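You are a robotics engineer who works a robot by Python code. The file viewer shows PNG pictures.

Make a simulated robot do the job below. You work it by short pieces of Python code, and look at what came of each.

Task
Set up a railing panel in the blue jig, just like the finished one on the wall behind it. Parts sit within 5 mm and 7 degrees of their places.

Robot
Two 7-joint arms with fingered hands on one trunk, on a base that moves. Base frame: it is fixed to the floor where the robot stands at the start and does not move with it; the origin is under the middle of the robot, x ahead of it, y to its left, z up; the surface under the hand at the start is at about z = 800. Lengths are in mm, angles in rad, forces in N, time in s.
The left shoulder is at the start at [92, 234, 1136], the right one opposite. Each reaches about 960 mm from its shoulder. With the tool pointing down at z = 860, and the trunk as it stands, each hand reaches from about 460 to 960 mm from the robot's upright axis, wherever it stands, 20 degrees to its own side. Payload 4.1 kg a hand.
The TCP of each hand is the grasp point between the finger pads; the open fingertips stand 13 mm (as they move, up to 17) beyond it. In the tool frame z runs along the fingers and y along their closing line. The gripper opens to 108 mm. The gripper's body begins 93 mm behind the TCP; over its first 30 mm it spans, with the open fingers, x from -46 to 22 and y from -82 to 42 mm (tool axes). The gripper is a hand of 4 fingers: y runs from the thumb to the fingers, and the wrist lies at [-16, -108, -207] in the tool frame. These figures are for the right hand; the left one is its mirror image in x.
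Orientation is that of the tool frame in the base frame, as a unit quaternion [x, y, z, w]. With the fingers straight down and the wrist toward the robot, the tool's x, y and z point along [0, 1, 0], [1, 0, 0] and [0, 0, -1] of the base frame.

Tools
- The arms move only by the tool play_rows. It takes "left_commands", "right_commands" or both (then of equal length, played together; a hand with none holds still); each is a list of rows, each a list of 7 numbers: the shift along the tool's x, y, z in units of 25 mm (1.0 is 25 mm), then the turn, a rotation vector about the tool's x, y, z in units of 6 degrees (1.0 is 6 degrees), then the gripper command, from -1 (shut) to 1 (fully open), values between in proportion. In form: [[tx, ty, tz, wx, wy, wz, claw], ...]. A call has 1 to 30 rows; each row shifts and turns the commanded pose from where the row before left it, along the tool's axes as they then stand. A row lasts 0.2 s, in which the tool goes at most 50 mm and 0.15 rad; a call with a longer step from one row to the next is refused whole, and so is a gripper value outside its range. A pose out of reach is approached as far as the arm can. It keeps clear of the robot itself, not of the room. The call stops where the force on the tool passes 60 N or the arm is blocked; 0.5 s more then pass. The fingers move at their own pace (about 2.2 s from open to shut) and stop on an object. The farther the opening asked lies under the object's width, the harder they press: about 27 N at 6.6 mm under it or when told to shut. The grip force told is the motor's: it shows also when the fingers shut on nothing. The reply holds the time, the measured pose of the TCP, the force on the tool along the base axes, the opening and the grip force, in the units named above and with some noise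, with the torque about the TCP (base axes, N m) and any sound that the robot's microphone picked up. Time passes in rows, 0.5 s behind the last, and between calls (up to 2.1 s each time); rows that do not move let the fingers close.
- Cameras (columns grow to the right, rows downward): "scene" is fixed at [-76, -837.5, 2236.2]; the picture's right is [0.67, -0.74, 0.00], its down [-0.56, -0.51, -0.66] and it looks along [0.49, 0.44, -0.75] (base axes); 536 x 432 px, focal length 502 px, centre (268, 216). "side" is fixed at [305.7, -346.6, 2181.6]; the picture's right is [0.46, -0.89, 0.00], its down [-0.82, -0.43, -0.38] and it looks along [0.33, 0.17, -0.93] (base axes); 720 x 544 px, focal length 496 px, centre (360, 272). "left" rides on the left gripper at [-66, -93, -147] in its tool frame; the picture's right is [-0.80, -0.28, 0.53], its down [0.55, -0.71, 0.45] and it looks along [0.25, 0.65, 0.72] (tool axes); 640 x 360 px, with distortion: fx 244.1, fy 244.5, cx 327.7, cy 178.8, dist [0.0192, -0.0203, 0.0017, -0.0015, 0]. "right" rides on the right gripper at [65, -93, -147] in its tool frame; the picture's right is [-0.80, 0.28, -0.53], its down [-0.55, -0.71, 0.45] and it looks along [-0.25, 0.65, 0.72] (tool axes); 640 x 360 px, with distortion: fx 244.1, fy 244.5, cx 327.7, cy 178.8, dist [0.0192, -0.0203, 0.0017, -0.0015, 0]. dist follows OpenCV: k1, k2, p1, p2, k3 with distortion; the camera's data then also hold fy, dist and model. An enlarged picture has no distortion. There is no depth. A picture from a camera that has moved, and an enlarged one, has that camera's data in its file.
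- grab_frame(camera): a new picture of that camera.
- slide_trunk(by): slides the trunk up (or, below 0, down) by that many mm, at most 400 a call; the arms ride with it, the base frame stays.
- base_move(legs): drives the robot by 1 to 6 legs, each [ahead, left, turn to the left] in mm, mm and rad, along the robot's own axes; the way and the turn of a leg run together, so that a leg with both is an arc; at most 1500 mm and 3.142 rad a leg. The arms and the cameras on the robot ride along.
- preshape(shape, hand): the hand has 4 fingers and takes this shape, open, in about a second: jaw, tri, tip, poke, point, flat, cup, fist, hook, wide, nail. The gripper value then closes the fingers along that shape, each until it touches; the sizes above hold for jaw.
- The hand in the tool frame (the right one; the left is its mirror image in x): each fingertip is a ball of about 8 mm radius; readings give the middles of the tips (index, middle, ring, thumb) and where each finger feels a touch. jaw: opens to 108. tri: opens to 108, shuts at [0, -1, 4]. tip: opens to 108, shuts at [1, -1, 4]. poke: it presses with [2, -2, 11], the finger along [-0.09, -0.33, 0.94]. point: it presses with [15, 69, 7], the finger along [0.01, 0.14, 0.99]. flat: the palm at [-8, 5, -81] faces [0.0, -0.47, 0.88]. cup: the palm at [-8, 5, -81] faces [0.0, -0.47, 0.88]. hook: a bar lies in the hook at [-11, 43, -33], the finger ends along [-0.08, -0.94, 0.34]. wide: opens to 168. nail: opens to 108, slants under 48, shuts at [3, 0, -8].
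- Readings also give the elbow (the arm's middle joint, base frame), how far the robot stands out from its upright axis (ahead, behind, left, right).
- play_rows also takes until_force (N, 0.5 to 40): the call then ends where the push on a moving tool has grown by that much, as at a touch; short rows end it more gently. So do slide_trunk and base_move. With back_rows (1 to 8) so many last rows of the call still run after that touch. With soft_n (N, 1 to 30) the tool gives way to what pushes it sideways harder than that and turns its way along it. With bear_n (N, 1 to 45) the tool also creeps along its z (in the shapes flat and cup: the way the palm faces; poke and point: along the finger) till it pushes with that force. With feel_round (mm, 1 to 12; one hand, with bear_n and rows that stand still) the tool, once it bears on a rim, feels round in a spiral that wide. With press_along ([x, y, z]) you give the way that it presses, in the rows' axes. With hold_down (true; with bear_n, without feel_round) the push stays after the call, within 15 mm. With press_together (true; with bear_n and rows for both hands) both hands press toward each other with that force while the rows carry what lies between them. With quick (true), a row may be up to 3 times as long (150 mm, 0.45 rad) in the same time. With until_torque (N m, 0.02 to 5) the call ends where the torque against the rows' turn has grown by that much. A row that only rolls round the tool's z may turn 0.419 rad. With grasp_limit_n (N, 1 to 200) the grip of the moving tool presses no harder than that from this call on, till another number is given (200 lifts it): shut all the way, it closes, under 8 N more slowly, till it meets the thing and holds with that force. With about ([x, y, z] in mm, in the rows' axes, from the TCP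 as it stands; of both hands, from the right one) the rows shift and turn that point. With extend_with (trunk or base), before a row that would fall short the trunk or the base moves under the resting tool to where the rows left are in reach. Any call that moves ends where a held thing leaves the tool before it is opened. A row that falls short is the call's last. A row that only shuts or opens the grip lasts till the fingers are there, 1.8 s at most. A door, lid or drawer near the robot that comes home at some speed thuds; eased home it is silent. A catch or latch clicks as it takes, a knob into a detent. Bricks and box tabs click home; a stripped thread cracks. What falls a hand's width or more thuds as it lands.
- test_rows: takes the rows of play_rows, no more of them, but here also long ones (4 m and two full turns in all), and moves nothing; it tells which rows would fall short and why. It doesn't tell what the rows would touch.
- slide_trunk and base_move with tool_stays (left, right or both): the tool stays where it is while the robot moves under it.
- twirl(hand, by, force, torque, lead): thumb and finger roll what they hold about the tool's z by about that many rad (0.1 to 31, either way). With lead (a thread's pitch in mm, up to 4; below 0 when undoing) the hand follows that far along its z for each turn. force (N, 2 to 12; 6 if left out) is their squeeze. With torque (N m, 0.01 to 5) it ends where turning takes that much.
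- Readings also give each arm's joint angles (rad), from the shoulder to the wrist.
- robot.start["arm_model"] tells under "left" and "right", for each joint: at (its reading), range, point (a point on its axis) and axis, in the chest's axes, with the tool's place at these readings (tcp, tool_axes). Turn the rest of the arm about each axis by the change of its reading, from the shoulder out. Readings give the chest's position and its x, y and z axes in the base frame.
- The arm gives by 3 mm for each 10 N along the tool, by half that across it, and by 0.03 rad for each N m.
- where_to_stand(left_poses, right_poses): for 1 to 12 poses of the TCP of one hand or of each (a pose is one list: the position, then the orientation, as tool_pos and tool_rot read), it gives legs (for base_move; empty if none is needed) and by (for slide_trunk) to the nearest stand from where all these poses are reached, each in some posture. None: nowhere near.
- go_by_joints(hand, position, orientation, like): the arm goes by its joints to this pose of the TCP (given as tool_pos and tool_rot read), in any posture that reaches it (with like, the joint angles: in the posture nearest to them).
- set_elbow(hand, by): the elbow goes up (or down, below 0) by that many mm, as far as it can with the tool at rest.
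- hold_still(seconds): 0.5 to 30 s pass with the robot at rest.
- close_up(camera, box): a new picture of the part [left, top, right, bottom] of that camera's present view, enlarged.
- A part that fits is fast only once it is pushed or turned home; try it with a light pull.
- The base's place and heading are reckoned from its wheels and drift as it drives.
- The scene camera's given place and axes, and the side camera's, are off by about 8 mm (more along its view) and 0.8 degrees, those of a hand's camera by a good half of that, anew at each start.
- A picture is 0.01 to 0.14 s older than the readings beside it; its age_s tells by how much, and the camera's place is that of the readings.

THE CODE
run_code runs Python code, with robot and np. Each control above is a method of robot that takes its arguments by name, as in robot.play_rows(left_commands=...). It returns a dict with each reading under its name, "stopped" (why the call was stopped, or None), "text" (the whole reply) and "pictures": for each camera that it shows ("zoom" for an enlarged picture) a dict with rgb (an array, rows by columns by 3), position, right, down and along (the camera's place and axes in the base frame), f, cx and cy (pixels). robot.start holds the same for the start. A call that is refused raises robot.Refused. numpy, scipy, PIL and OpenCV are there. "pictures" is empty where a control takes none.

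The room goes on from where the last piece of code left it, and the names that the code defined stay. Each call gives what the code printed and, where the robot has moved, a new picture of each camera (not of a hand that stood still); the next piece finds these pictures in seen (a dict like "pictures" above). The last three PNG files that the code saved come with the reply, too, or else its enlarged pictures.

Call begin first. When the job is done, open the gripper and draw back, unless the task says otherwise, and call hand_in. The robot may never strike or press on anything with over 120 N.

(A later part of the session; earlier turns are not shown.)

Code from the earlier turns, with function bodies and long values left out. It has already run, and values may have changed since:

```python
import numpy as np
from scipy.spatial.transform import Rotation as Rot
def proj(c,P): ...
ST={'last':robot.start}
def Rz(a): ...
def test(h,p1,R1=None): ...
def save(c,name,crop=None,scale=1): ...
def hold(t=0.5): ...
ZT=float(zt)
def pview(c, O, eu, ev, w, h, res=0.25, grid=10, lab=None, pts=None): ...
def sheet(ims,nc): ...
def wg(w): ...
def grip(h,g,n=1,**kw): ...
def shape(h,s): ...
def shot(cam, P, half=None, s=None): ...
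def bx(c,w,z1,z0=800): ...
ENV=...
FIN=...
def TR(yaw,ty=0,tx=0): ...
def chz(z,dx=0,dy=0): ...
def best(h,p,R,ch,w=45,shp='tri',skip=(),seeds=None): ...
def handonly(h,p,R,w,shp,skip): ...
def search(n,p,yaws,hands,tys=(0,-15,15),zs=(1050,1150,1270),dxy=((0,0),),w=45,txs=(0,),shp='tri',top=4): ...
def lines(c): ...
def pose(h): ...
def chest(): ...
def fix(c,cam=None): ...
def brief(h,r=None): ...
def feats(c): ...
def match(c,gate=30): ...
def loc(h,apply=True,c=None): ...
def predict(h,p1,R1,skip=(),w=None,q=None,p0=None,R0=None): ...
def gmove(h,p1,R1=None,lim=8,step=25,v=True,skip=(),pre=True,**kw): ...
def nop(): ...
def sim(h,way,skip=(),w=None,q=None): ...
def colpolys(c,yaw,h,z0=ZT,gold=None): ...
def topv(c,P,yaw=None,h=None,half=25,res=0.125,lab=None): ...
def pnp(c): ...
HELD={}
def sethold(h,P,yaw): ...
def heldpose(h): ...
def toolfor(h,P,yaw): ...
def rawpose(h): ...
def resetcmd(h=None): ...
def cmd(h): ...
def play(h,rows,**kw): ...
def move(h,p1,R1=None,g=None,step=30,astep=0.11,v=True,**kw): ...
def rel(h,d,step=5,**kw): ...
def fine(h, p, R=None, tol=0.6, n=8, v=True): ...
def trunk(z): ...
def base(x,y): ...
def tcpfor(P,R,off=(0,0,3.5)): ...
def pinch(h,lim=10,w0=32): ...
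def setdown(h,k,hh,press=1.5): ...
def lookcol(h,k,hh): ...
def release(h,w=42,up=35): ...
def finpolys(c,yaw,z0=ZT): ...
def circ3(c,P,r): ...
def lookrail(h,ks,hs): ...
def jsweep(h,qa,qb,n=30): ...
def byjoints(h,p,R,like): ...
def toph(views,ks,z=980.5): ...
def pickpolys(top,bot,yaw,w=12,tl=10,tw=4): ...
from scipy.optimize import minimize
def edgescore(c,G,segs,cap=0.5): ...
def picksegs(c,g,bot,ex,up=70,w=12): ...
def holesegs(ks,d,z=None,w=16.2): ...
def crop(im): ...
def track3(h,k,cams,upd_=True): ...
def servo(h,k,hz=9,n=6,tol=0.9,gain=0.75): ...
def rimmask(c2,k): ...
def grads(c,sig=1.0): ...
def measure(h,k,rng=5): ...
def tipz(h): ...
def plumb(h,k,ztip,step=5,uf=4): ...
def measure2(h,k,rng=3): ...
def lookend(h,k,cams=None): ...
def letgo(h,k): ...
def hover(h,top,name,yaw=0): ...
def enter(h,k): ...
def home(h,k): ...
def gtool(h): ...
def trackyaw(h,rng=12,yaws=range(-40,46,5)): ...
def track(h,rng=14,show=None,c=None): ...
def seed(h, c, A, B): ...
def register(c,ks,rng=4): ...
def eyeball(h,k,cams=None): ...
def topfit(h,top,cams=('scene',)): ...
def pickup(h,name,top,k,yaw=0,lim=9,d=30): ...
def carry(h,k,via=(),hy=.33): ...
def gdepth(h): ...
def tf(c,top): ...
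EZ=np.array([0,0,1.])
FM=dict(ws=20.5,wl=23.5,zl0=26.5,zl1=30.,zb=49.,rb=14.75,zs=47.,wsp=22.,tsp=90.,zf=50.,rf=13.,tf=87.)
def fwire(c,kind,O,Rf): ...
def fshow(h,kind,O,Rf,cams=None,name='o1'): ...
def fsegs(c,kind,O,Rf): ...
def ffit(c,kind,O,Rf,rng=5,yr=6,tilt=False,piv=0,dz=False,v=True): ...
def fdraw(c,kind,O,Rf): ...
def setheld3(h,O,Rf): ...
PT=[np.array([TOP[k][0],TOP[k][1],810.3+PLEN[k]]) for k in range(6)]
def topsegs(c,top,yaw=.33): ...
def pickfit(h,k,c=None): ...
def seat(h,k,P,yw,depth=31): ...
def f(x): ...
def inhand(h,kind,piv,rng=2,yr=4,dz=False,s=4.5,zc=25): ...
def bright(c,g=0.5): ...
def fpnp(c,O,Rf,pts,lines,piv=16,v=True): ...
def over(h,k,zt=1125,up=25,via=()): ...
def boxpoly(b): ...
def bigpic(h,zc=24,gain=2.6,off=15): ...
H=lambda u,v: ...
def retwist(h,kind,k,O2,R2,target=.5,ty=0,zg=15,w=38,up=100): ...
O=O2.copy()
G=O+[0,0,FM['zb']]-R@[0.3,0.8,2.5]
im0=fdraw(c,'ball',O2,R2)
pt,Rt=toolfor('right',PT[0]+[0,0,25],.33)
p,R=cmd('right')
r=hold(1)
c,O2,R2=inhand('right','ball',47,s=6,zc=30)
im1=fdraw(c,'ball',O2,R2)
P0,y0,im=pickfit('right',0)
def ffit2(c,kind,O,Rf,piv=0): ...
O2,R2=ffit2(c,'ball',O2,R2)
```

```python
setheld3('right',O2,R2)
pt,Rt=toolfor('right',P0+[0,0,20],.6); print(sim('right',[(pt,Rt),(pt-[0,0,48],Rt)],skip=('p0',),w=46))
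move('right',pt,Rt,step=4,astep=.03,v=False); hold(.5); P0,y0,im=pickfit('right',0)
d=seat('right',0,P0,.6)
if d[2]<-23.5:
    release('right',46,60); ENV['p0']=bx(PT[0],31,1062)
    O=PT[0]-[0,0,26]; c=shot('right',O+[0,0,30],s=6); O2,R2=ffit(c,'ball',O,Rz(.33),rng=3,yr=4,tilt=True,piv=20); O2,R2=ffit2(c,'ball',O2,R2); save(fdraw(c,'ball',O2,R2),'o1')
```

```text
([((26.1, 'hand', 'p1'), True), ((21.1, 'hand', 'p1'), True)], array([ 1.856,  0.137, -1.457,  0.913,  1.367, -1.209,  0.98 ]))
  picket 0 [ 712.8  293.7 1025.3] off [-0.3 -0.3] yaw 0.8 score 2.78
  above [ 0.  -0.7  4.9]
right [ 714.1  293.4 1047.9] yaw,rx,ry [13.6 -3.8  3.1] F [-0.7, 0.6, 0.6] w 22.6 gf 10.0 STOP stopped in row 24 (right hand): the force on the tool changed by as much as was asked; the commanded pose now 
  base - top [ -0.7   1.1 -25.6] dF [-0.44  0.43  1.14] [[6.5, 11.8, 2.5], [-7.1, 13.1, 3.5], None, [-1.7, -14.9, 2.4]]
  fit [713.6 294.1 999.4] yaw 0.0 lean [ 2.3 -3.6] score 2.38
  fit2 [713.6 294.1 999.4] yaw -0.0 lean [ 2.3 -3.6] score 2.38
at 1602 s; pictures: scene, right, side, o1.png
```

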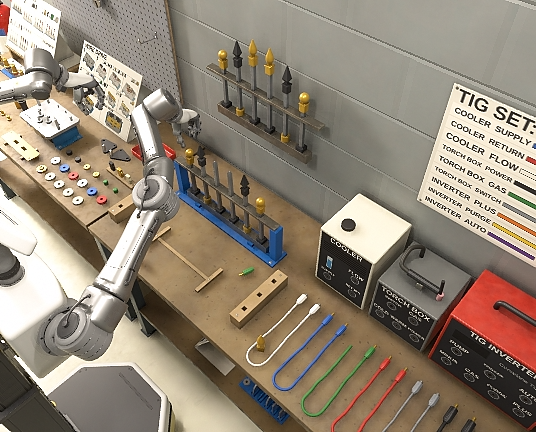

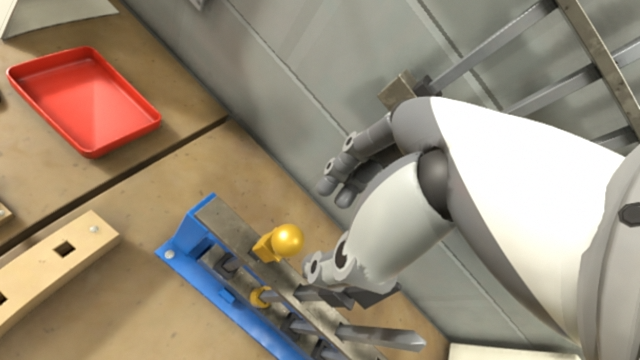

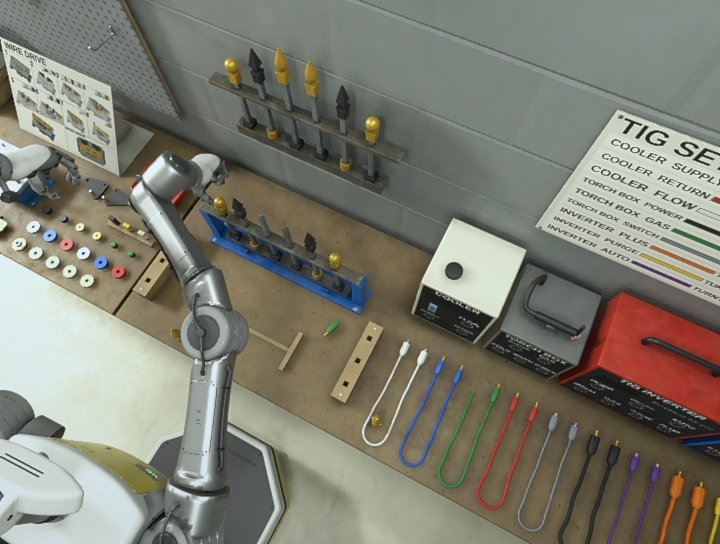

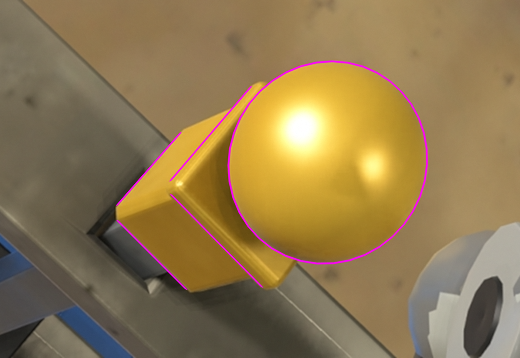

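```python
def upright(h,kind,k,O2,R2,zg,R=None,w=46,w0=36,up=55,lim=4,target=.5,off=(0.3,0.0,2.5)):
    R=cmd(h)[1] if R is None else R; C=O2+R2@[0,0,zg]; piv=O2+R2@[0,0,26]; off=np.array(off)*([1,1,1] if h=='right' else [-1,1,1])
    G=C-R@off
    move(h,G+[0,0,up-8],R,step=5,v=False); fine(h,G+[0,0,up-8],R,tol=1,n=3,v=False)
    r=move(h,G,R,step=4,until_force=2.5,v=False); assert not r['stopped']; fine(h,G,R,tol=.6,n=6,v=False)
    pinch(h,lim,w0)
    O3,R3=ffit(shot(h,O2+[0,0,30],s=6),kind,O2,R2,rng=1,yr=2,tilt=True,piv=20)
    p,Rc=pose(h); D=Rz(target)@R3.T; tgt=piv+D@(p-piv); move(h,tgt,D@Rc,step=1,astep=.012,v=False); fine(h,tgt,tol=.6,n=5,v=False); r=hold(.7); print(r.get(h+'_touch'),r[h+'_mean force'])
    release(h,w,up)
    O=PT[k]-[0,0,26]; c=shot(h,O+[0,0,30],s=6); O3,R3=ffit(c,kind,O,Rz(target),rng=3,yr=4,tilt=True,piv=20,v=False); O3,R3=ffit2(c,kind,O3,R3); save(fdraw(c,kind,O3,R3),'o1'); return O3,R3
O3,R3=upright('right','ball',0,O2,R2,47,R=TR(14,-2,0))
```

```text
right [ 715.9  290.5 1049.8] yaw,rx,ry [14.1 -2.  -0.1] F [0.0, 0.8, -0.3] w 21.7 gf 2.8
  touch [[7.9, 12.5, 3.3], [-5.2, 12.6, 4.1], None, [-0.6, -16.0, 2.9]] F [0.02, -0.1, -0.01]
  fit [712.3 294.7 999.3] yaw 0.9 lean [ 2.5 -2.7] score 2.40
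[[7.6, 12.5, 2.5], [-5.7, 11.7, 2.4], None, [-0.2, -16.0, 3.3]] [-0.01, 0.05, -0.31]
  fit2 [712.6 294.3 999.3] yaw 0.4 lean [ 0.2 -2.1] score 2.32
at 1622 s; pictures: scene, right, side, o1.png
```

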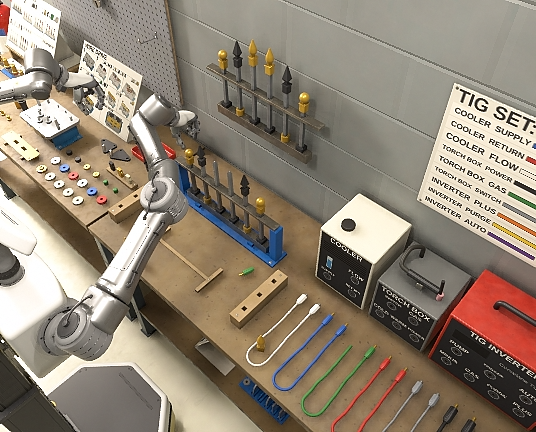

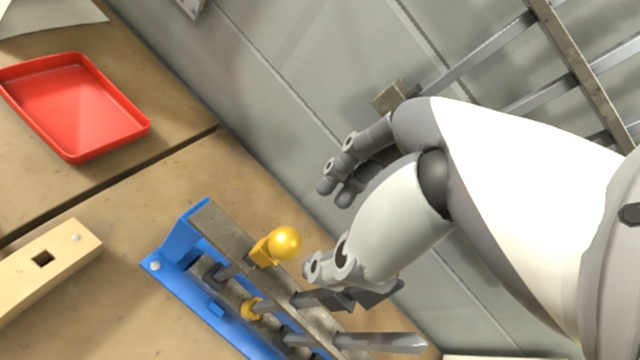

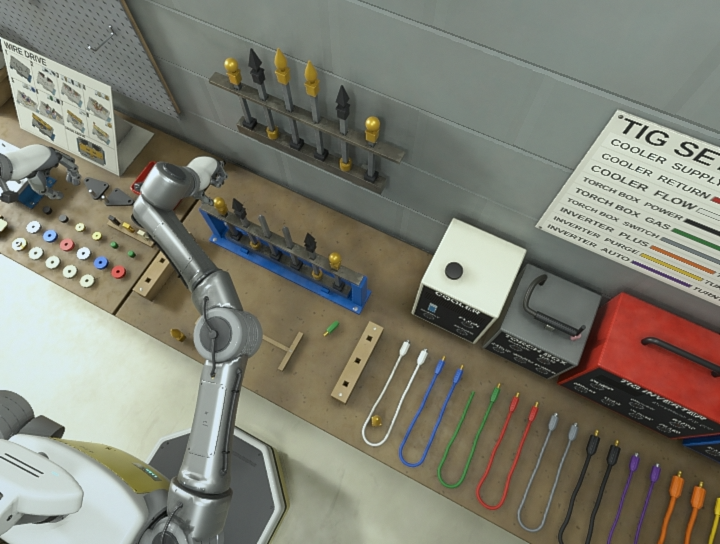

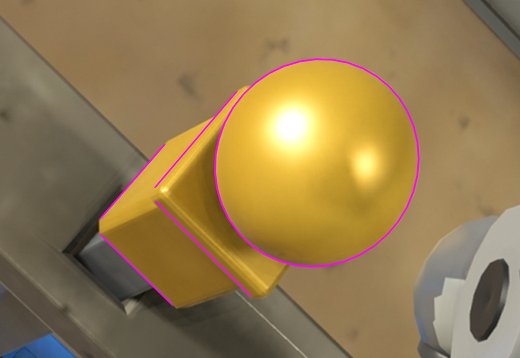

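```python
p,R=cmd('right'); gmove('right',[p[0],p[1]+6,1175],R,step=8,v=False); gmove('right',[600,270,1175],TR(0),step=15)
O=np.r_[FIN['flame1'][0],ZT]
for yw in (-30,-9,10,30,50):
    R=TR(yw); print(yw,sim('right',[([500,270,1050],R),(O+[0,0,125],R),(O+[0,0,52],R)],skip=('flame1','table'),w=44), test('right',O+[0,0,52],R)['text'][:200])
O=np.r_[FIN['flame2'][0],ZT]
for yw in (-30,-9,10,38):
    R=TR(yw); print(yw,sim('right',[([520,-200,1100],R),(O+[0,0,125],R),(O+[0,0,52],R)],skip=('flame2','table'),w=44), test('right',O+[0,0,52],R)['text'][:200])
```

```text
right [ 599.5  270.2 1175.6] yaw,rx,ry [ 0.1 -0.1 -0.2] F [-0.1, 0.5, -0.7] w 44.3 gf 0.1
   clear (57.8, 'hand', 'p1') q [ 2.04  0.4  -1.35  1.48  1.4  -1.52  1.52]
-30 ([((83.5, 'hand', 'p1'), True), ((156.4, 'hand', 'rackL'), True), ((137.3, 'hand', 'rackL'), True)], array([ 1.81 ,  0.054, -1.671,  1.981,  1.318, -1.709,  2.831])) every row is in reach
right fingertips at the last pose, as now bent (base frame): [[413.0, 270.0, 848.0], [402.0, 253.0, 848.0], [362.0, 257.0, 912.0], [352.0, 291.0, 849.0]]
-9 ([((83.5, 'hand', 'p1'), True), ((148.1, 'hand', 'rackL'), True), ((129.4, 'hand', 'rackL'), True)], array([ 1.76 ,  0.133, -1.709,  2.101,  1.059, -1.633,  2.56 ])) every row is in reach
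right fingertips at the last pose, as now bent (base frame): [[414.0, 282.0, 848.0], [409.0, 263.0, 848.0], [370.0, 252.0, 912.0], [349.0, 280.0, 849.0]]
10 ([((83.4, 'hand', 'p1'), True), ((139.9, 'hand', 'rackL'), True), ((118.7, 'hand', 'rackL'), True)], array([ 1.681,  0.219, -1.723,  2.171,  0.832, -1.534,  2.263])) every row is in reach
right fingertips at the last pose, as now bent (base frame): [[410.0, 292.0, 848.0], [413.0, 272.0, 848.0], [379.0, 249.0, 912.0], [351.0, 269.0, 849.0]]
30 ([((83.4, 'hand', 'p1'), True), ((133.6, 'hand', 'rackL'), True), ((110.1, 'hand', 'rackL'), True)], array([ 1.567,  0.316, -1.693,  2.205,  0.659, -1.384,  1.888])) every row is in reach
right fingertips at the last pose, as now bent (base frame): [[403.0, 301.0, 848.0], [412.0, 283.0, 848.0], [389.0, 250.0, 912.0], [355.0, 259.0, 849.0]]
50 ([((82.3, 'hand', 'p1'), True), ((130.7, 'hand', 'rackL'), True), ((105.9, 'hand', 'rackL'), True)], array([ 1.447,  0.398, -1.615,  2.202,  0.621, -1.194,  1.457])) every row is in reach
right fingertips at the last pose, as now bent (base frame): [[394.0, 307.0, 848.0], [409.0, 294.0, 848.0], [398.0, 254.0, 912.0], [363.0, 251.0, 849.0]]
-30 ([((79.3, 'hand', 'p1'), True), ((94.6, 'hand', 'plugs1'), False), ((21.6, 'hand', 'plugs1'), True)], array([ 0.086,  1.47 , -0.45 ,  2.432,  0.57 , -1.381,  1.586])) every row is in reach
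right fingertips at the last pose, as now bent (base frame): [[460.0, -332.0, 847.0], [449.0, -348.0, 847.0], [408.0, -344.0, 911.0], [399.0, -311.0, 848.0]]
-9 ([((79.3, 'hand', 'p1'), True), ((94.6, 'hand', 'plugs1'), True), ((21.6, 'hand', 'plugs1'), True)], array([ 1.078,  1.832, -1.743,  2.389,  0.387, -0.741,  1.634])) every row is in reach
right fingertips at the last pose, as now bent (base frame): [[460.0, -320.0, 847.0], [456.0, -339.0, 847.0], [417.0, -350.0, 912.0], [396.0, -322.0, 849.0]]
10 ([((79.2, 'hand', 'p1'), True), ((94.6, 'hand', 'plugs1'), True), ((21.6, 'hand', 'plugs1'), True)], array([ 1.047,  1.869, -1.713,  2.324,  0.5  , -0.453,  1.244])) every row is in reach
right fingertips at the last pose, as now bent (base frame): [[457.0, -310.0, 847.0], [459.0, -329.0, 847.0], [426.0, -352.0, 911.0], [397.0, -333.0, 848.0]]
38 ([((79.1, 'hand', 'p1'), True), ((92.3, 'hand', 'rackR'), True), ((21.6, 'hand', 'plugs1'), True)], array([ 1.049,  1.858, -1.537,  2.253,  1.539, -0.362, -0.05 ])) every row is in reach
right fingertips at the last pose, as now bent (base frame): [[447.0, -298.0, 847.0], [458.0, -314.0, 847.0], [439.0, -350.0, 911.0], [405.0, -346.0, 848.0]]
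at 1630 s; pictures: scene, right, side
```

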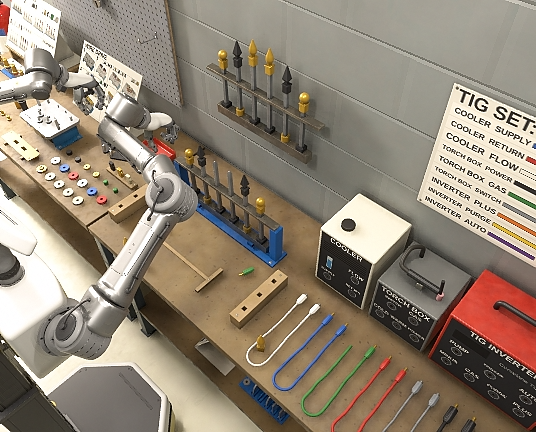

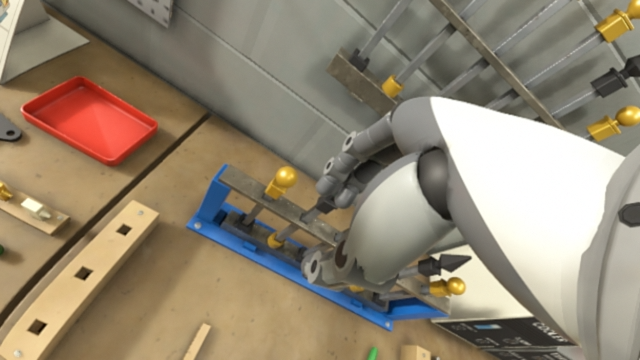

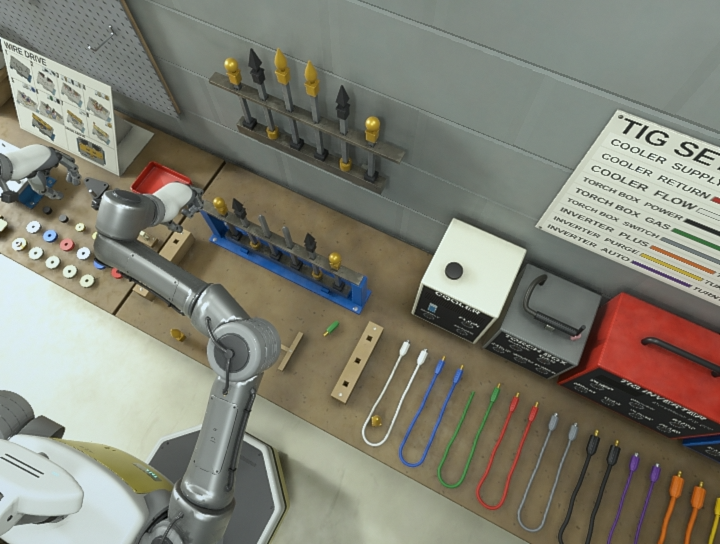

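```python
O=np.r_[FIN['flame1'][0],ZT]; R=TR(0); grip('right',wg(44))
gmove('right',[500,270,1050],R,step=20,v=False); gmove('right',O+[0,0,125],R,step=15,skip=('flame1',)); hold(.5)
cs=fshow('right','flame',O,Rz(-9))
# the model's flame, rectified in a plane square to the line of sight
c=shot('scene',O+[0,0,45],s=12); d=(O-c['position']); d[2]=0; d/=np.linalg.norm(d); eu=np.cross(d,EZ)
save(pview(c,O+[0,0,45],eu,EZ,60,110,0.15,10,'scene'),'o2')
```

```text
right [379.  277.8 926.1] yaw,rx,ry [-0.1 -0.4  0.1] F [0.0, -0.5, -0.5] w 44.0 gf 0.1
   clear (113.4, 'hand', 'table') q [ 1.83  0.23 -1.56  2.19  1.11 -1.64  2.38]
at 1638 s; pictures: scene, right, side, o1.png, o2.png
```

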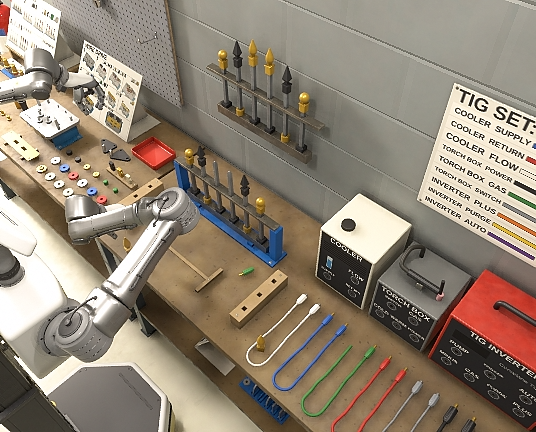

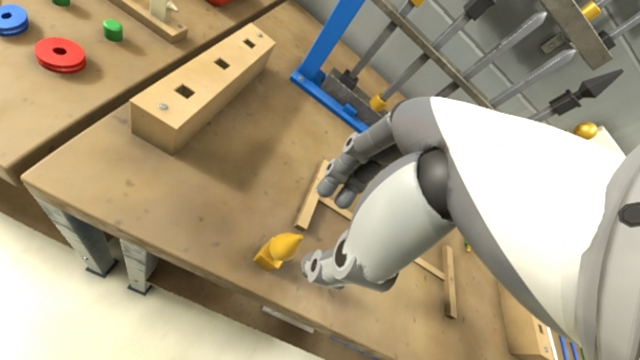

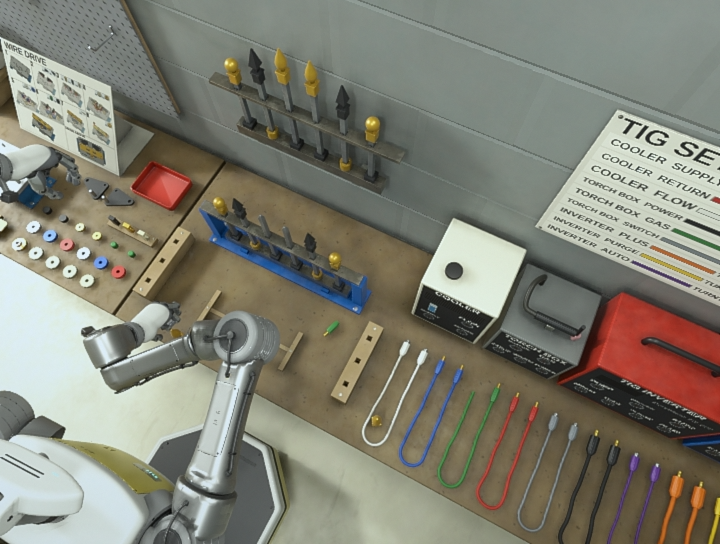

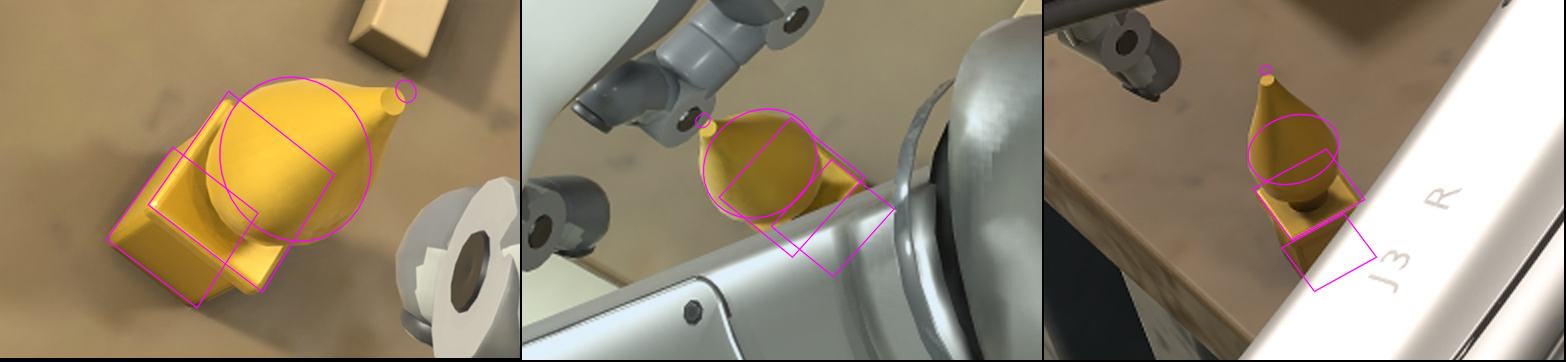

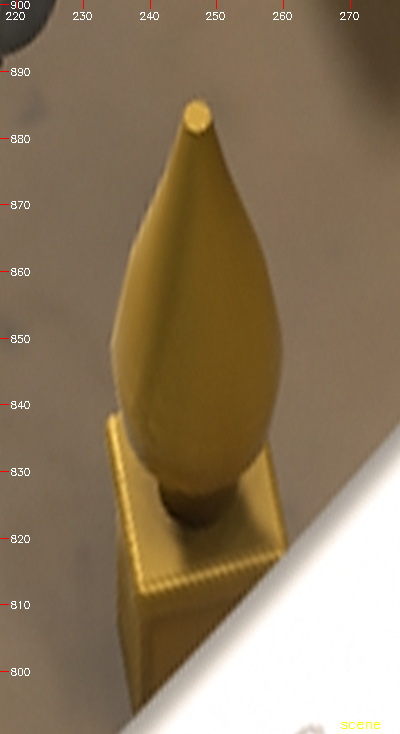

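```python
from scipy.spatial import ConvexHull
FM.update(zf=47.5,rf=13.,tf=84.)
PROF=[(39.,10.3),(47.5,13.),(61.,10.2)]
_fsegs0=fsegs
def fsegs(c,kind,O,Rf):
    if kind!='flame': return _fsegs0(c,kind,O,Rf)
    S=_fsegs0(c,'none',O,Rf); t=np.linspace(0,6.2832,25)[:-1]
    Q=np.vstack([np.c_[r*np.cos(t),r*np.sin(t),t*0+z] for z,r in PROF]+[np.c_[2*np.cos(t[::2]),2*np.sin(t[::2]),t[::2]*0+FM['tf']]]); W=np.array(O)+Q@Rf.T
    uv=proj(c,W); v=ConvexHull(uv).vertices; E=[]
    for a,b in zip(v,np.roll(v,-1)):
        if (Q[a,2]>80)!=(Q[b,2]>80): continue
        L=np.linalg.norm(uv[a]-uv[b]); E.append((a,b,L*(3 if Q[a,2]>80 else 1)))
    T=sum(e[2] for e in E)
    return S+[(W[a],W[b],3,3.*L/T) for a,b,L in E]
c=cs[0]; O2,R2=ffit(c,'flame',O,Rz(-9),rng=3,yr=4)
G=grads(c,1.5)
def f(x):
    PROF[:]=[(39.,x[2]),(x[3],x[4]),(61.,x[5])]; FM['tf']=x[6]; return -edgescore(c,G,fsegs(c,'flame',O2+[x[0],x[1],0],R2),1.)
x0=np.array([0,0,10.3,47.5,13,10.2,84]); o=minimize(f,x0,method='Nelder-Mead',options=dict(initial_simplex=np.vstack([x0,x0+np.diag([.4,.4,.6,1,-.4,.5,-1])]),xatol=.03,fatol=1e-4)); f(o.x); print(o.x.round(1),o.fun)
O2,R2=ffit(c,'flame',O2,R2,rng=1,yr=2)
save(sheet([fdraw(c,'flame',O2,R2),fdraw(cs[2],'flame',O2,R2)],2),'o1')
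```

```text
fit [379.6 278.  800.6] yaw -10.2 lean [0. 0.] score 2.35
[ 0.1 -0.1 10.6 48.8 12.9 10.1 83.8] -2.3402076634713893
  fit [379.7 278.  800.6] yaw -10.1 lean [0. 0.] score 2.52
at 1638 s; pictures: o1.png
```

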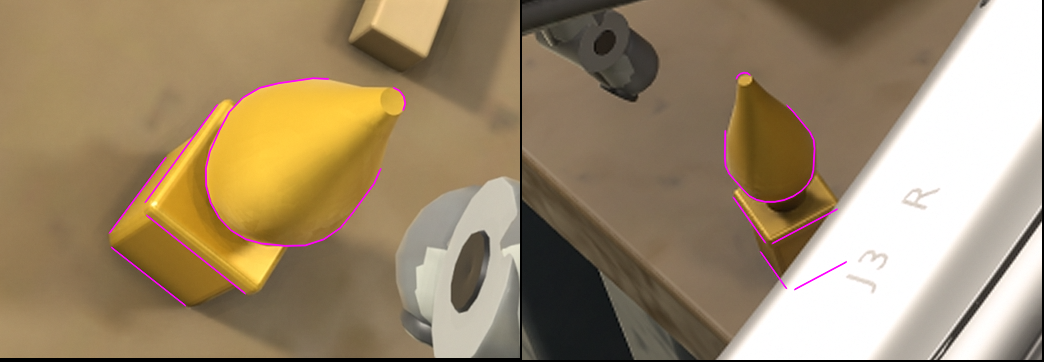

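```python
O=O2.copy(); R=TR(0); G=O+[0,0,47.5]-R@[0.3,0,3.5]
fine('right',G+[0,0,55],R,tol=1,n=3,v=False)
r=move('right',G,R,step=5,until_force=3,v=False); assert not r['stopped']; fine('right',G,R,tol=.7,n=6)
pinch('right',7,33); setheld3('right',O,R2); del ENV['flame1']
rel('right',[0,0,12],step=3,v=False); ims=[]
def inhand2(h,kind,piv=47):
    O,Rf=heldpose(h); c=shot(h,O+Rf@[0,0,35],s=5); O2,R2=ffit(c,kind,O,Rf,rng=2,yr=4,tilt=True,piv=piv,v=False); O2,R2=ffit2(c,kind,O2,R2); setheld3(h,O2,R2); print('  in tool',HELD[h][0].round(1)); return fdraw(c,kind,O2,R2)
for i in range(2):
    r=hold(2); print(r['right_touch'],r['right_mean force'],r['right_width']); ims.append(inhand2('right','flame'))
save(sheet(ims,2),'o1')
```

```text
right [380.1 277.8 853.2] yaw,rx,ry [-0.1 -0.3 -0.2] F [0.2, -0.6, -0.8] w 44.0 gf 0.1
right [379.9 277.9 853.6] yaw,rx,ry [-0.1 -0.2 -0.2] F [-0.2, -0.2, 0.6] w 19.0 gf 7.3
  touch [[7.9, 11.6, 4.4], [-6.0, 10.3, 5.4], None, [-0.3, -11.6, 4.8]] F [0.09, -0.43, 1.0]
[[8.0, 11.1, 5.5], [-5.0, 11.7, 9.8], None, [0.5, -9.8, 5.1]] [0.29, 0.15, -0.61] 15.0
  fit2 [385.5 276.8 811.2] yaw -2.8 lean [-4.2  3.2] score 1.56
  in tool [-1.5  5.7 52.9]
[[6.9, 9.3, 4.7], [-4.4, 9.3, 9.7], None, [1.7, -9.8, 5.8]] [0.15, -0.09, -0.3] 13.3
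  fit2 [384.7 277.9 811.7] yaw 3.0 lean [-4.3  2.8] score 1.54
  in tool [-0.4  5.  52.9]
at 1651 s; pictures: scene, right, side, o1.png
```

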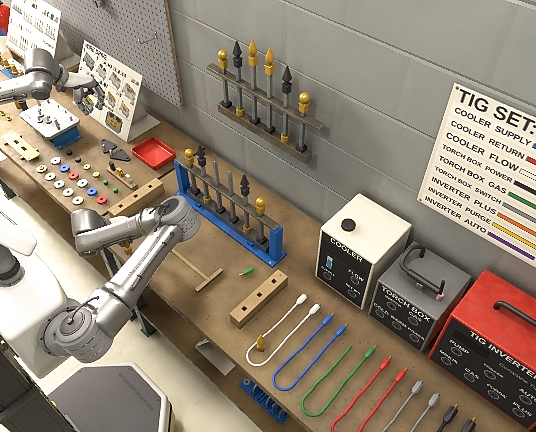

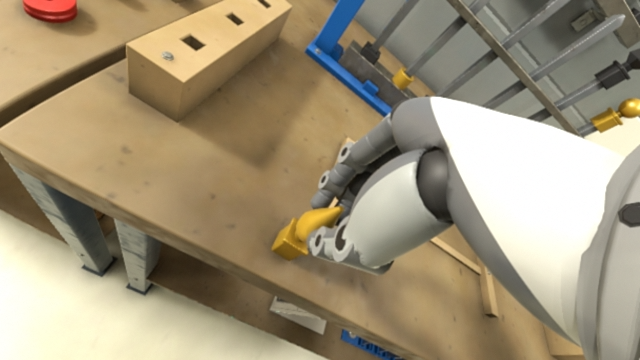

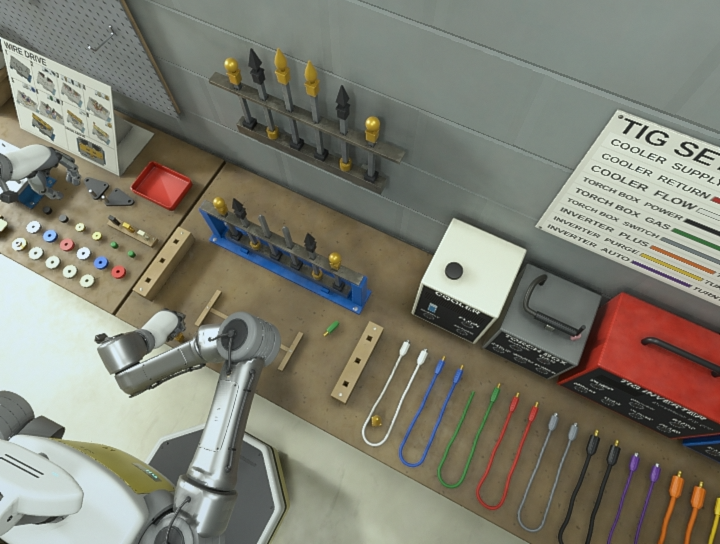

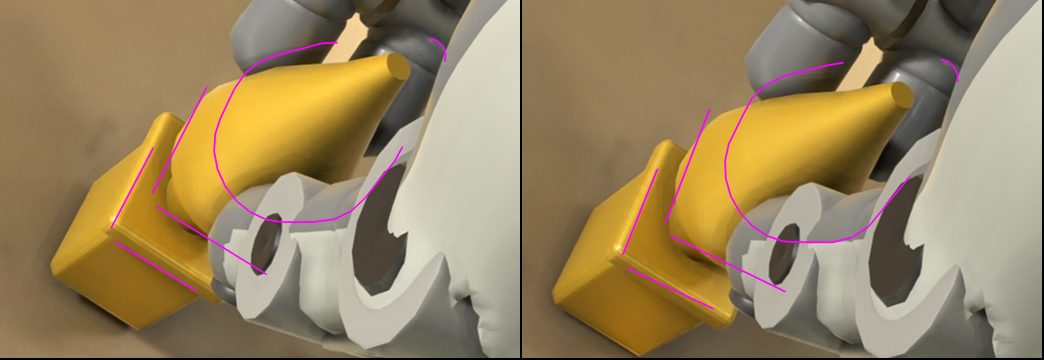

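```python
c=shot('right',O+[0,0,35],s=5)
best_=[]
for dz in (0,2,4):
    O3,R3=ffit(c,'flame',O+[0,0,dz],Rz(-10),rng=5,yr=8,tilt=True,piv=20,v=False); O3,R3=ffit2(c,'flame',O3,R3); best_.append((edgescore(c,grads(c,1.2),fsegs(c,'flame',O3,R3),1.),O3,R3))
s,O3,R3=max(best_,key=lambda x:x[0])
c2=shot('scene',O+[0,0,35],s=12); c3=shot('side',O+[0,0,35],s=12)
save(sheet([fdraw(c,'flame',O3,R3),fdraw(c2,'flame',O3,R3),fdraw(c3,'flame',O3,R3)],3),'o1')
```

```text
fit2 [376.1 283.6 800.7] yaw -2.7 lean [ 3.  -1.4] score 2.15
  fit2 [375.3 284.  802.7] yaw -2.1 lean [ 2.4 -1.2] score 2.08
  fit2 [374.6 284.4 804.7] yaw -1.7 lean [ 1.6 -1.1] score 2.02
at 1651 s; pictures: o1.png
```

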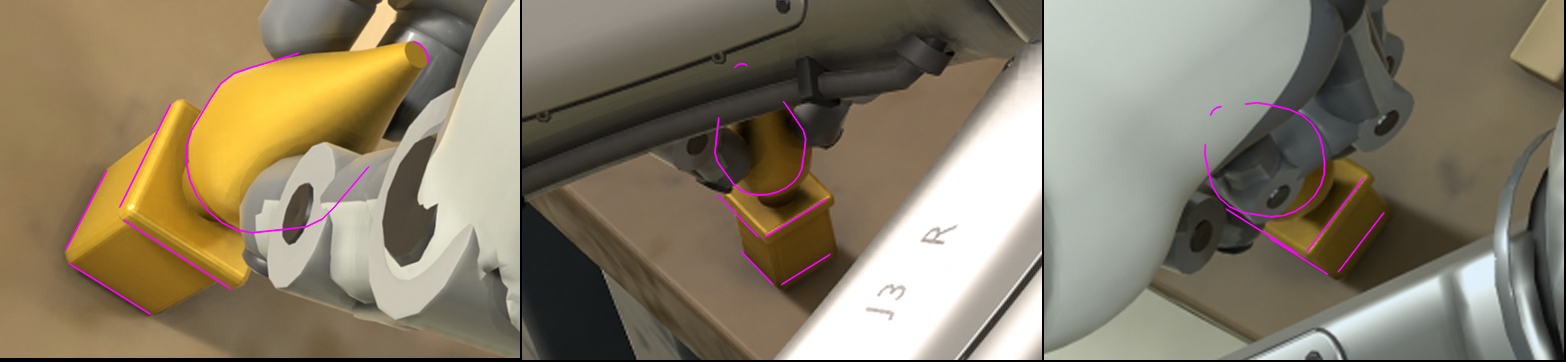

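```python
grip('right',wg(42)); hold(1); rel('right',[0,0,50],step=6,v=False); hold(1)
c=shot('right',O3+[0,0,35],s=6); O2,R2=ffit(c,'flame',np.r_[O3[:2],ZT],Rz(-3),rng=4,yr=6); save(fdraw(c,'flame',O2,R2),'o1')
```

```text
fit [375.2 281.9 800.6] yaw -1.9 lean [0. 0.] score 2.51
at 1656 s; pictures: scene, right, side, o1.png
```

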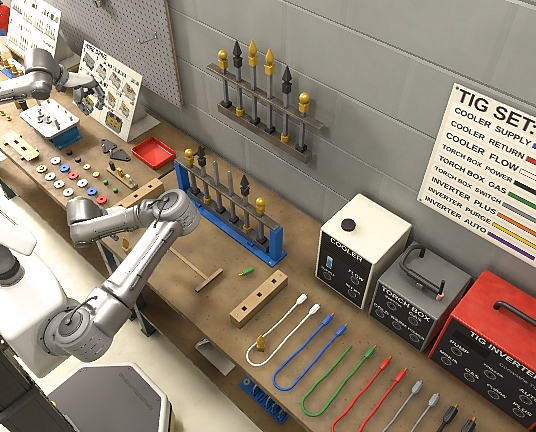

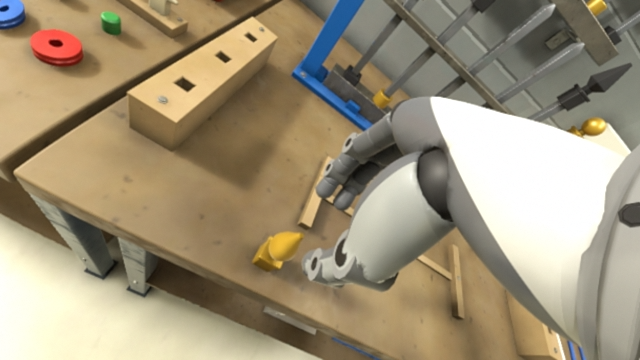

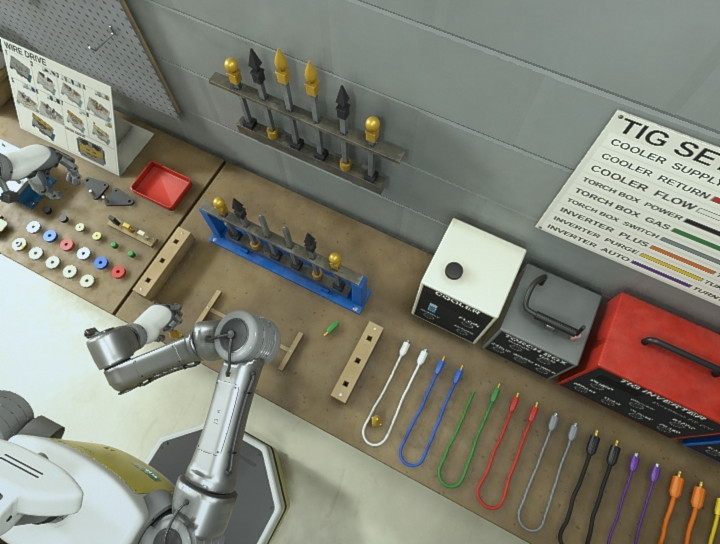

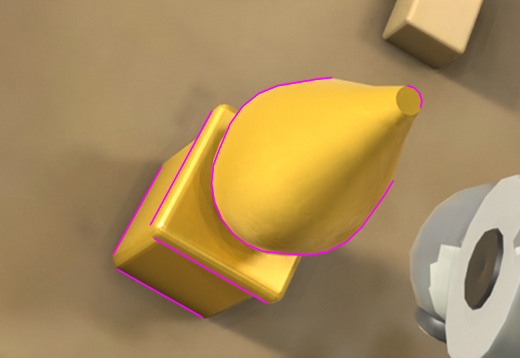

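```python
O=O2.copy(); yw=-1.9; R=TR(yw); G=O+[0,0,15.5]-R@[0.8,0,4.]
move('right',G+[0,0,95],R,step=4,v=False); fine('right',G+[0,0,95],R,tol=1,n=3,v=False)
r=move('right',G,R,step=5,until_force=2.5,v=False); assert not r['stopped']; fine('right',G,R,tol=.7,n=6)
pinch('right',8,32); print(ST['last']['right_fingertips']); setheld3('right',O,Rz(yw-3))
rel('right',[0,0,12],step=3,v=False); ims=[]
def inhand2(h,kind,piv=16):
    O,Rf=heldpose(h); c=shot(h,O+Rf@[0,0,25],s=5); O2,R2=ffit(c,kind,O,Rf,rng=3,yr=8,tilt=True,piv=piv,v=False); O2,R2=ffit2(c,kind,O2,R2); setheld3(h,O2,R2); print('  in tool',HELD[h][0].round(1)); return fdraw(c,kind,O2,R2)
for i in range(2):
    r=hold(2); print(r['right_touch'],r['right_mean force'],r['right_width']); ims.append(inhand2('right','flame'))
save(sheet(ims,2),'o1')
```

```text
right [375.3 281.4 820.5] yaw,rx,ry [-1.7  0.2  0.4] F [-0.4, 0.3, -0.4] w 41.1 gf 0.0
right [375.2 281.4 820.4] yaw,rx,ry [-1.9  0.2  0.3] F [0.6, 0.2, -0.3] w 17.0 gf 7.9
  touch [[8.9, 11.1, 3.9], [-9.1, 9.6, 4.0], None, [-2.0, -12.7, 3.1]] F [-0.15, -0.18, -0.13]
[[8.8, 16.6, 3.9], [-8.7, 14.3, 4.1], [-27.8, -7.2, -66.7], [0.1, -18.0, 2.8]]
[[8.8, 9.7, 3.5], [-8.3, 9.4, 5.0], None, [-1.1, -10.5, 2.9]] [-0.05, 0.09, -0.64] 17.1
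  fit2 [371.8 282.9 812.8] yaw -5.3 lean [ 2.5 -0.6] score 1.83
  in tool [ 1.5 -2.  19.8]
[[9.2, 10.6, 4.2], [-8.7, 9.8, 4.1], None, [-0.5, -12.2, 3.5]] [-0.04, 0.04, -0.6] 17.4
  fit2 [371.7 282.6 812.8] yaw -6.2 lean [ 2.2 -0.1] score 1.83
  in tool [ 1.3 -2.2 19.8]
at 1670 s; pictures: scene, right, side, o1.png
```

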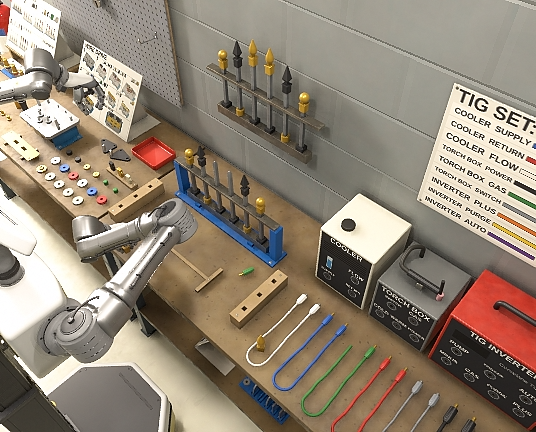

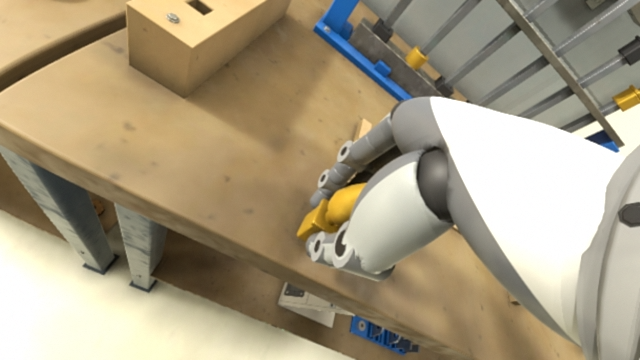

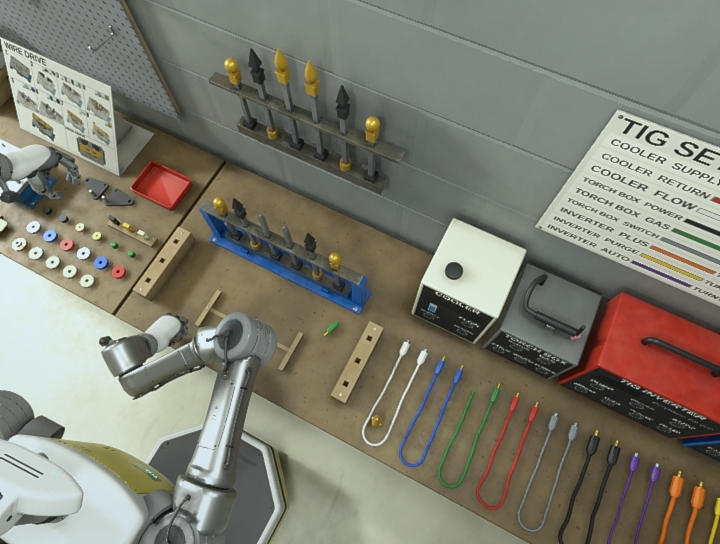

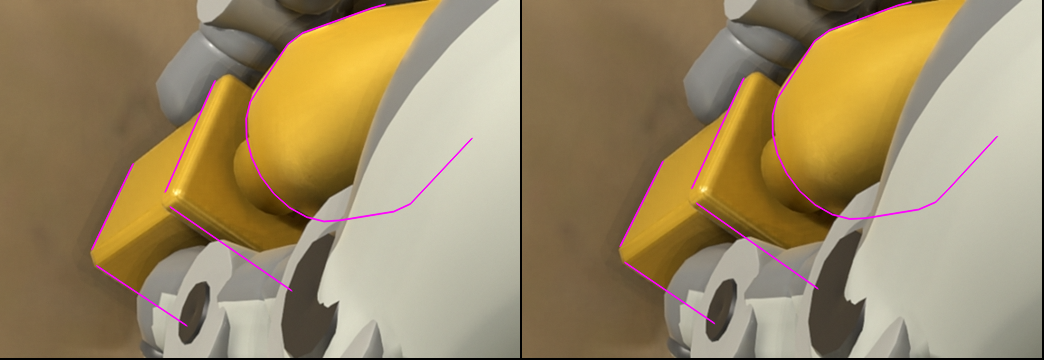

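```python
pt,Rt=toolfor('right',PT[2]+[0,0,22],.4); p,R=cmd('right')
print(sim('right',[([420,275,890],R),([560,200,1160],Rt),([650,pt[1],1160],Rt),([pt[0],pt[1],1160],Rt),(pt,Rt),(pt-[0,0,50],Rt)],skip=('table','p2'),w=42))
gmove('right',[420,275,890],R,step=8,v=False,skip=('table',)); gmove('right',[560,200,1160],Rt,step=15,v=False); gmove('right',[650,pt[1],1160],Rt,step=15,v=False)
gmove('right',[pt[0],pt[1],1160],Rt,step=10,v=False); gmove('right',pt,Rt,step=6); r=hold(1); print(r['right_touch'],r['right_mean force'])
im0=inhand2('right','flame'); P2,y2,im=pickfit('right',2); save(sheet([im0,im],2),'o1')
```

```text
([((122.1, 'hand', 'rackL'), True), ((109.4, 'hand', 'p1'), True), ((54.0, 'hand', 'p1'), True), ((49.7, 'hand', 'p1'), True), ((43.6, 'hand', 'p1'), True), ((39.2, 'hand', 'p3'), True)], array([ 1.831,  0.578, -1.492,  1.45 ,  1.263, -1.21 ,  1.285]))
right [ 714.8  152.3 1136.2] yaw,rx,ry [ 4.5  0.4 -2. ] F [-0.3, 0.3, -0.8] w 16.7 gf 8.2
   clear (30.1, 'hand', 'p2') q [ 1.88  0.58 -1.43  1.4   1.32 -1.28  1.23]
[[8.1, 9.8, 3.5], [-9.0, 8.8, 5.2], None, [-1.1, -12.1, 2.7]] [0.03, -0.08, -0.73]
  fit2 [ 712.6  156.1 1116.6] yaw 0.8 lean [-0.7 -1.5] score 1.72
  in tool [ 3.6 -2.4 19.8]
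  picket 2 [ 711.8  156.1 1095.3] off [-2.1  2.1] yaw 0.1 score 2.92
at 1686 s; pictures: scene, right, side, o1.png
```

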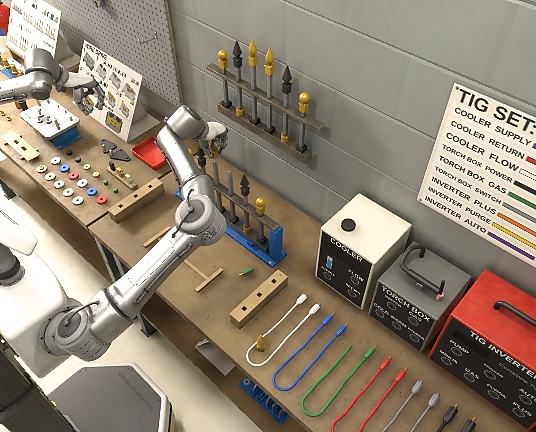

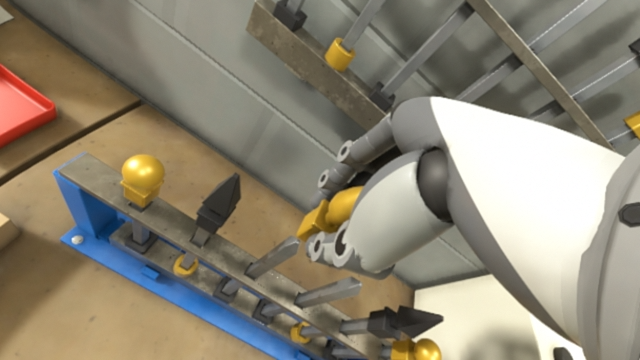

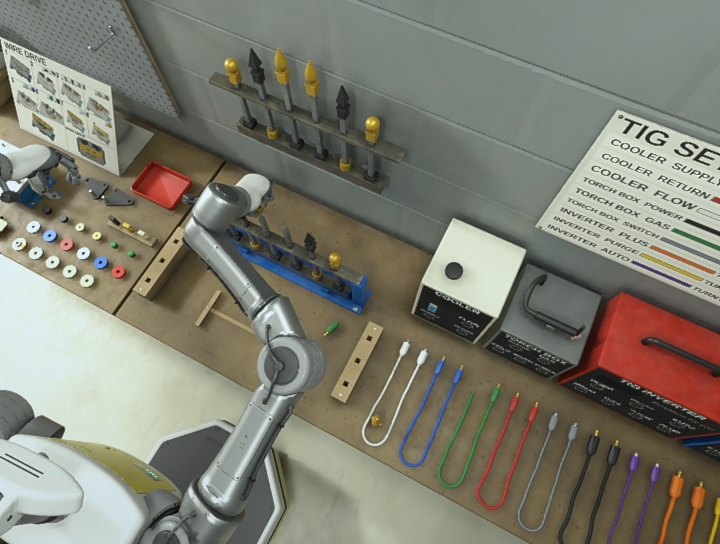

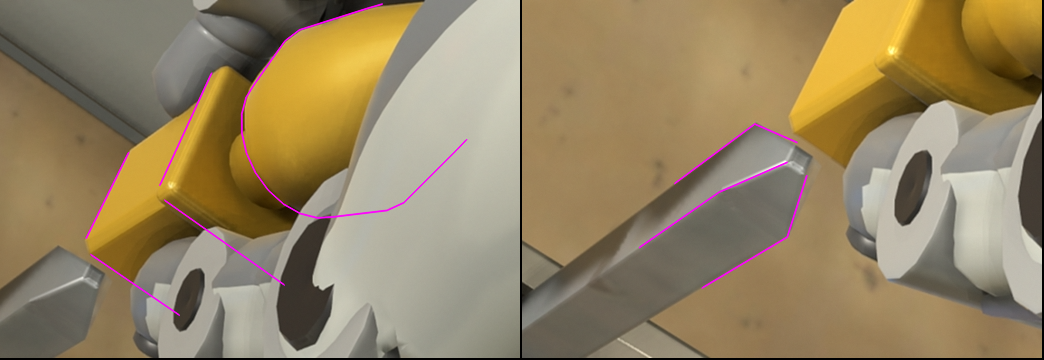

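```python
d=seat('right',2,P2,.4)
def checkfin(h,kind,k,name='o1'):
    O=PT[k]-[0,0,26]; c=shot(h,O+[0,0,35],s=5); O3,R3=ffit(c,kind,O,Rz(.4),rng=4,yr=6,tilt=True,piv=20,v=False); O3,R3=ffit2(c,kind,O3,R3); save(fdraw(bright(c,.7),kind,O3,R3),name); return O3,R3
if d[2]<-23.5:
    release('right',44,95); ENV['p2']=bx(PT[2],27,1154); O2,R2=checkfin('right','flame',2)
```

```text
above [-0.6  0.3  3.6]
right [ 715.1  153.4 1091.6] yaw,rx,ry [ 4.2 -0.9 -0.9] F [-0.2, 0.4, 0.4] w 16.4 gf 8.0 STOP stopped in row 25 (right hand): the force on the tool changed by as much as was asked; the commanded pose now 
  base - top [  1.    0.5 -23.6] dF [0.04 0.67 2.07] [[9.6, 9.6, 3.9], [-9.3, 8.8, 4.3], None, [-0.9, -11.6, 3.2]]
  fit2 [ 713.9  152.6 1069.3] yaw 0.6 lean [ 1.4 -0.7] score 2.46
at 1700 s; pictures: scene, right, side, o1.png
```

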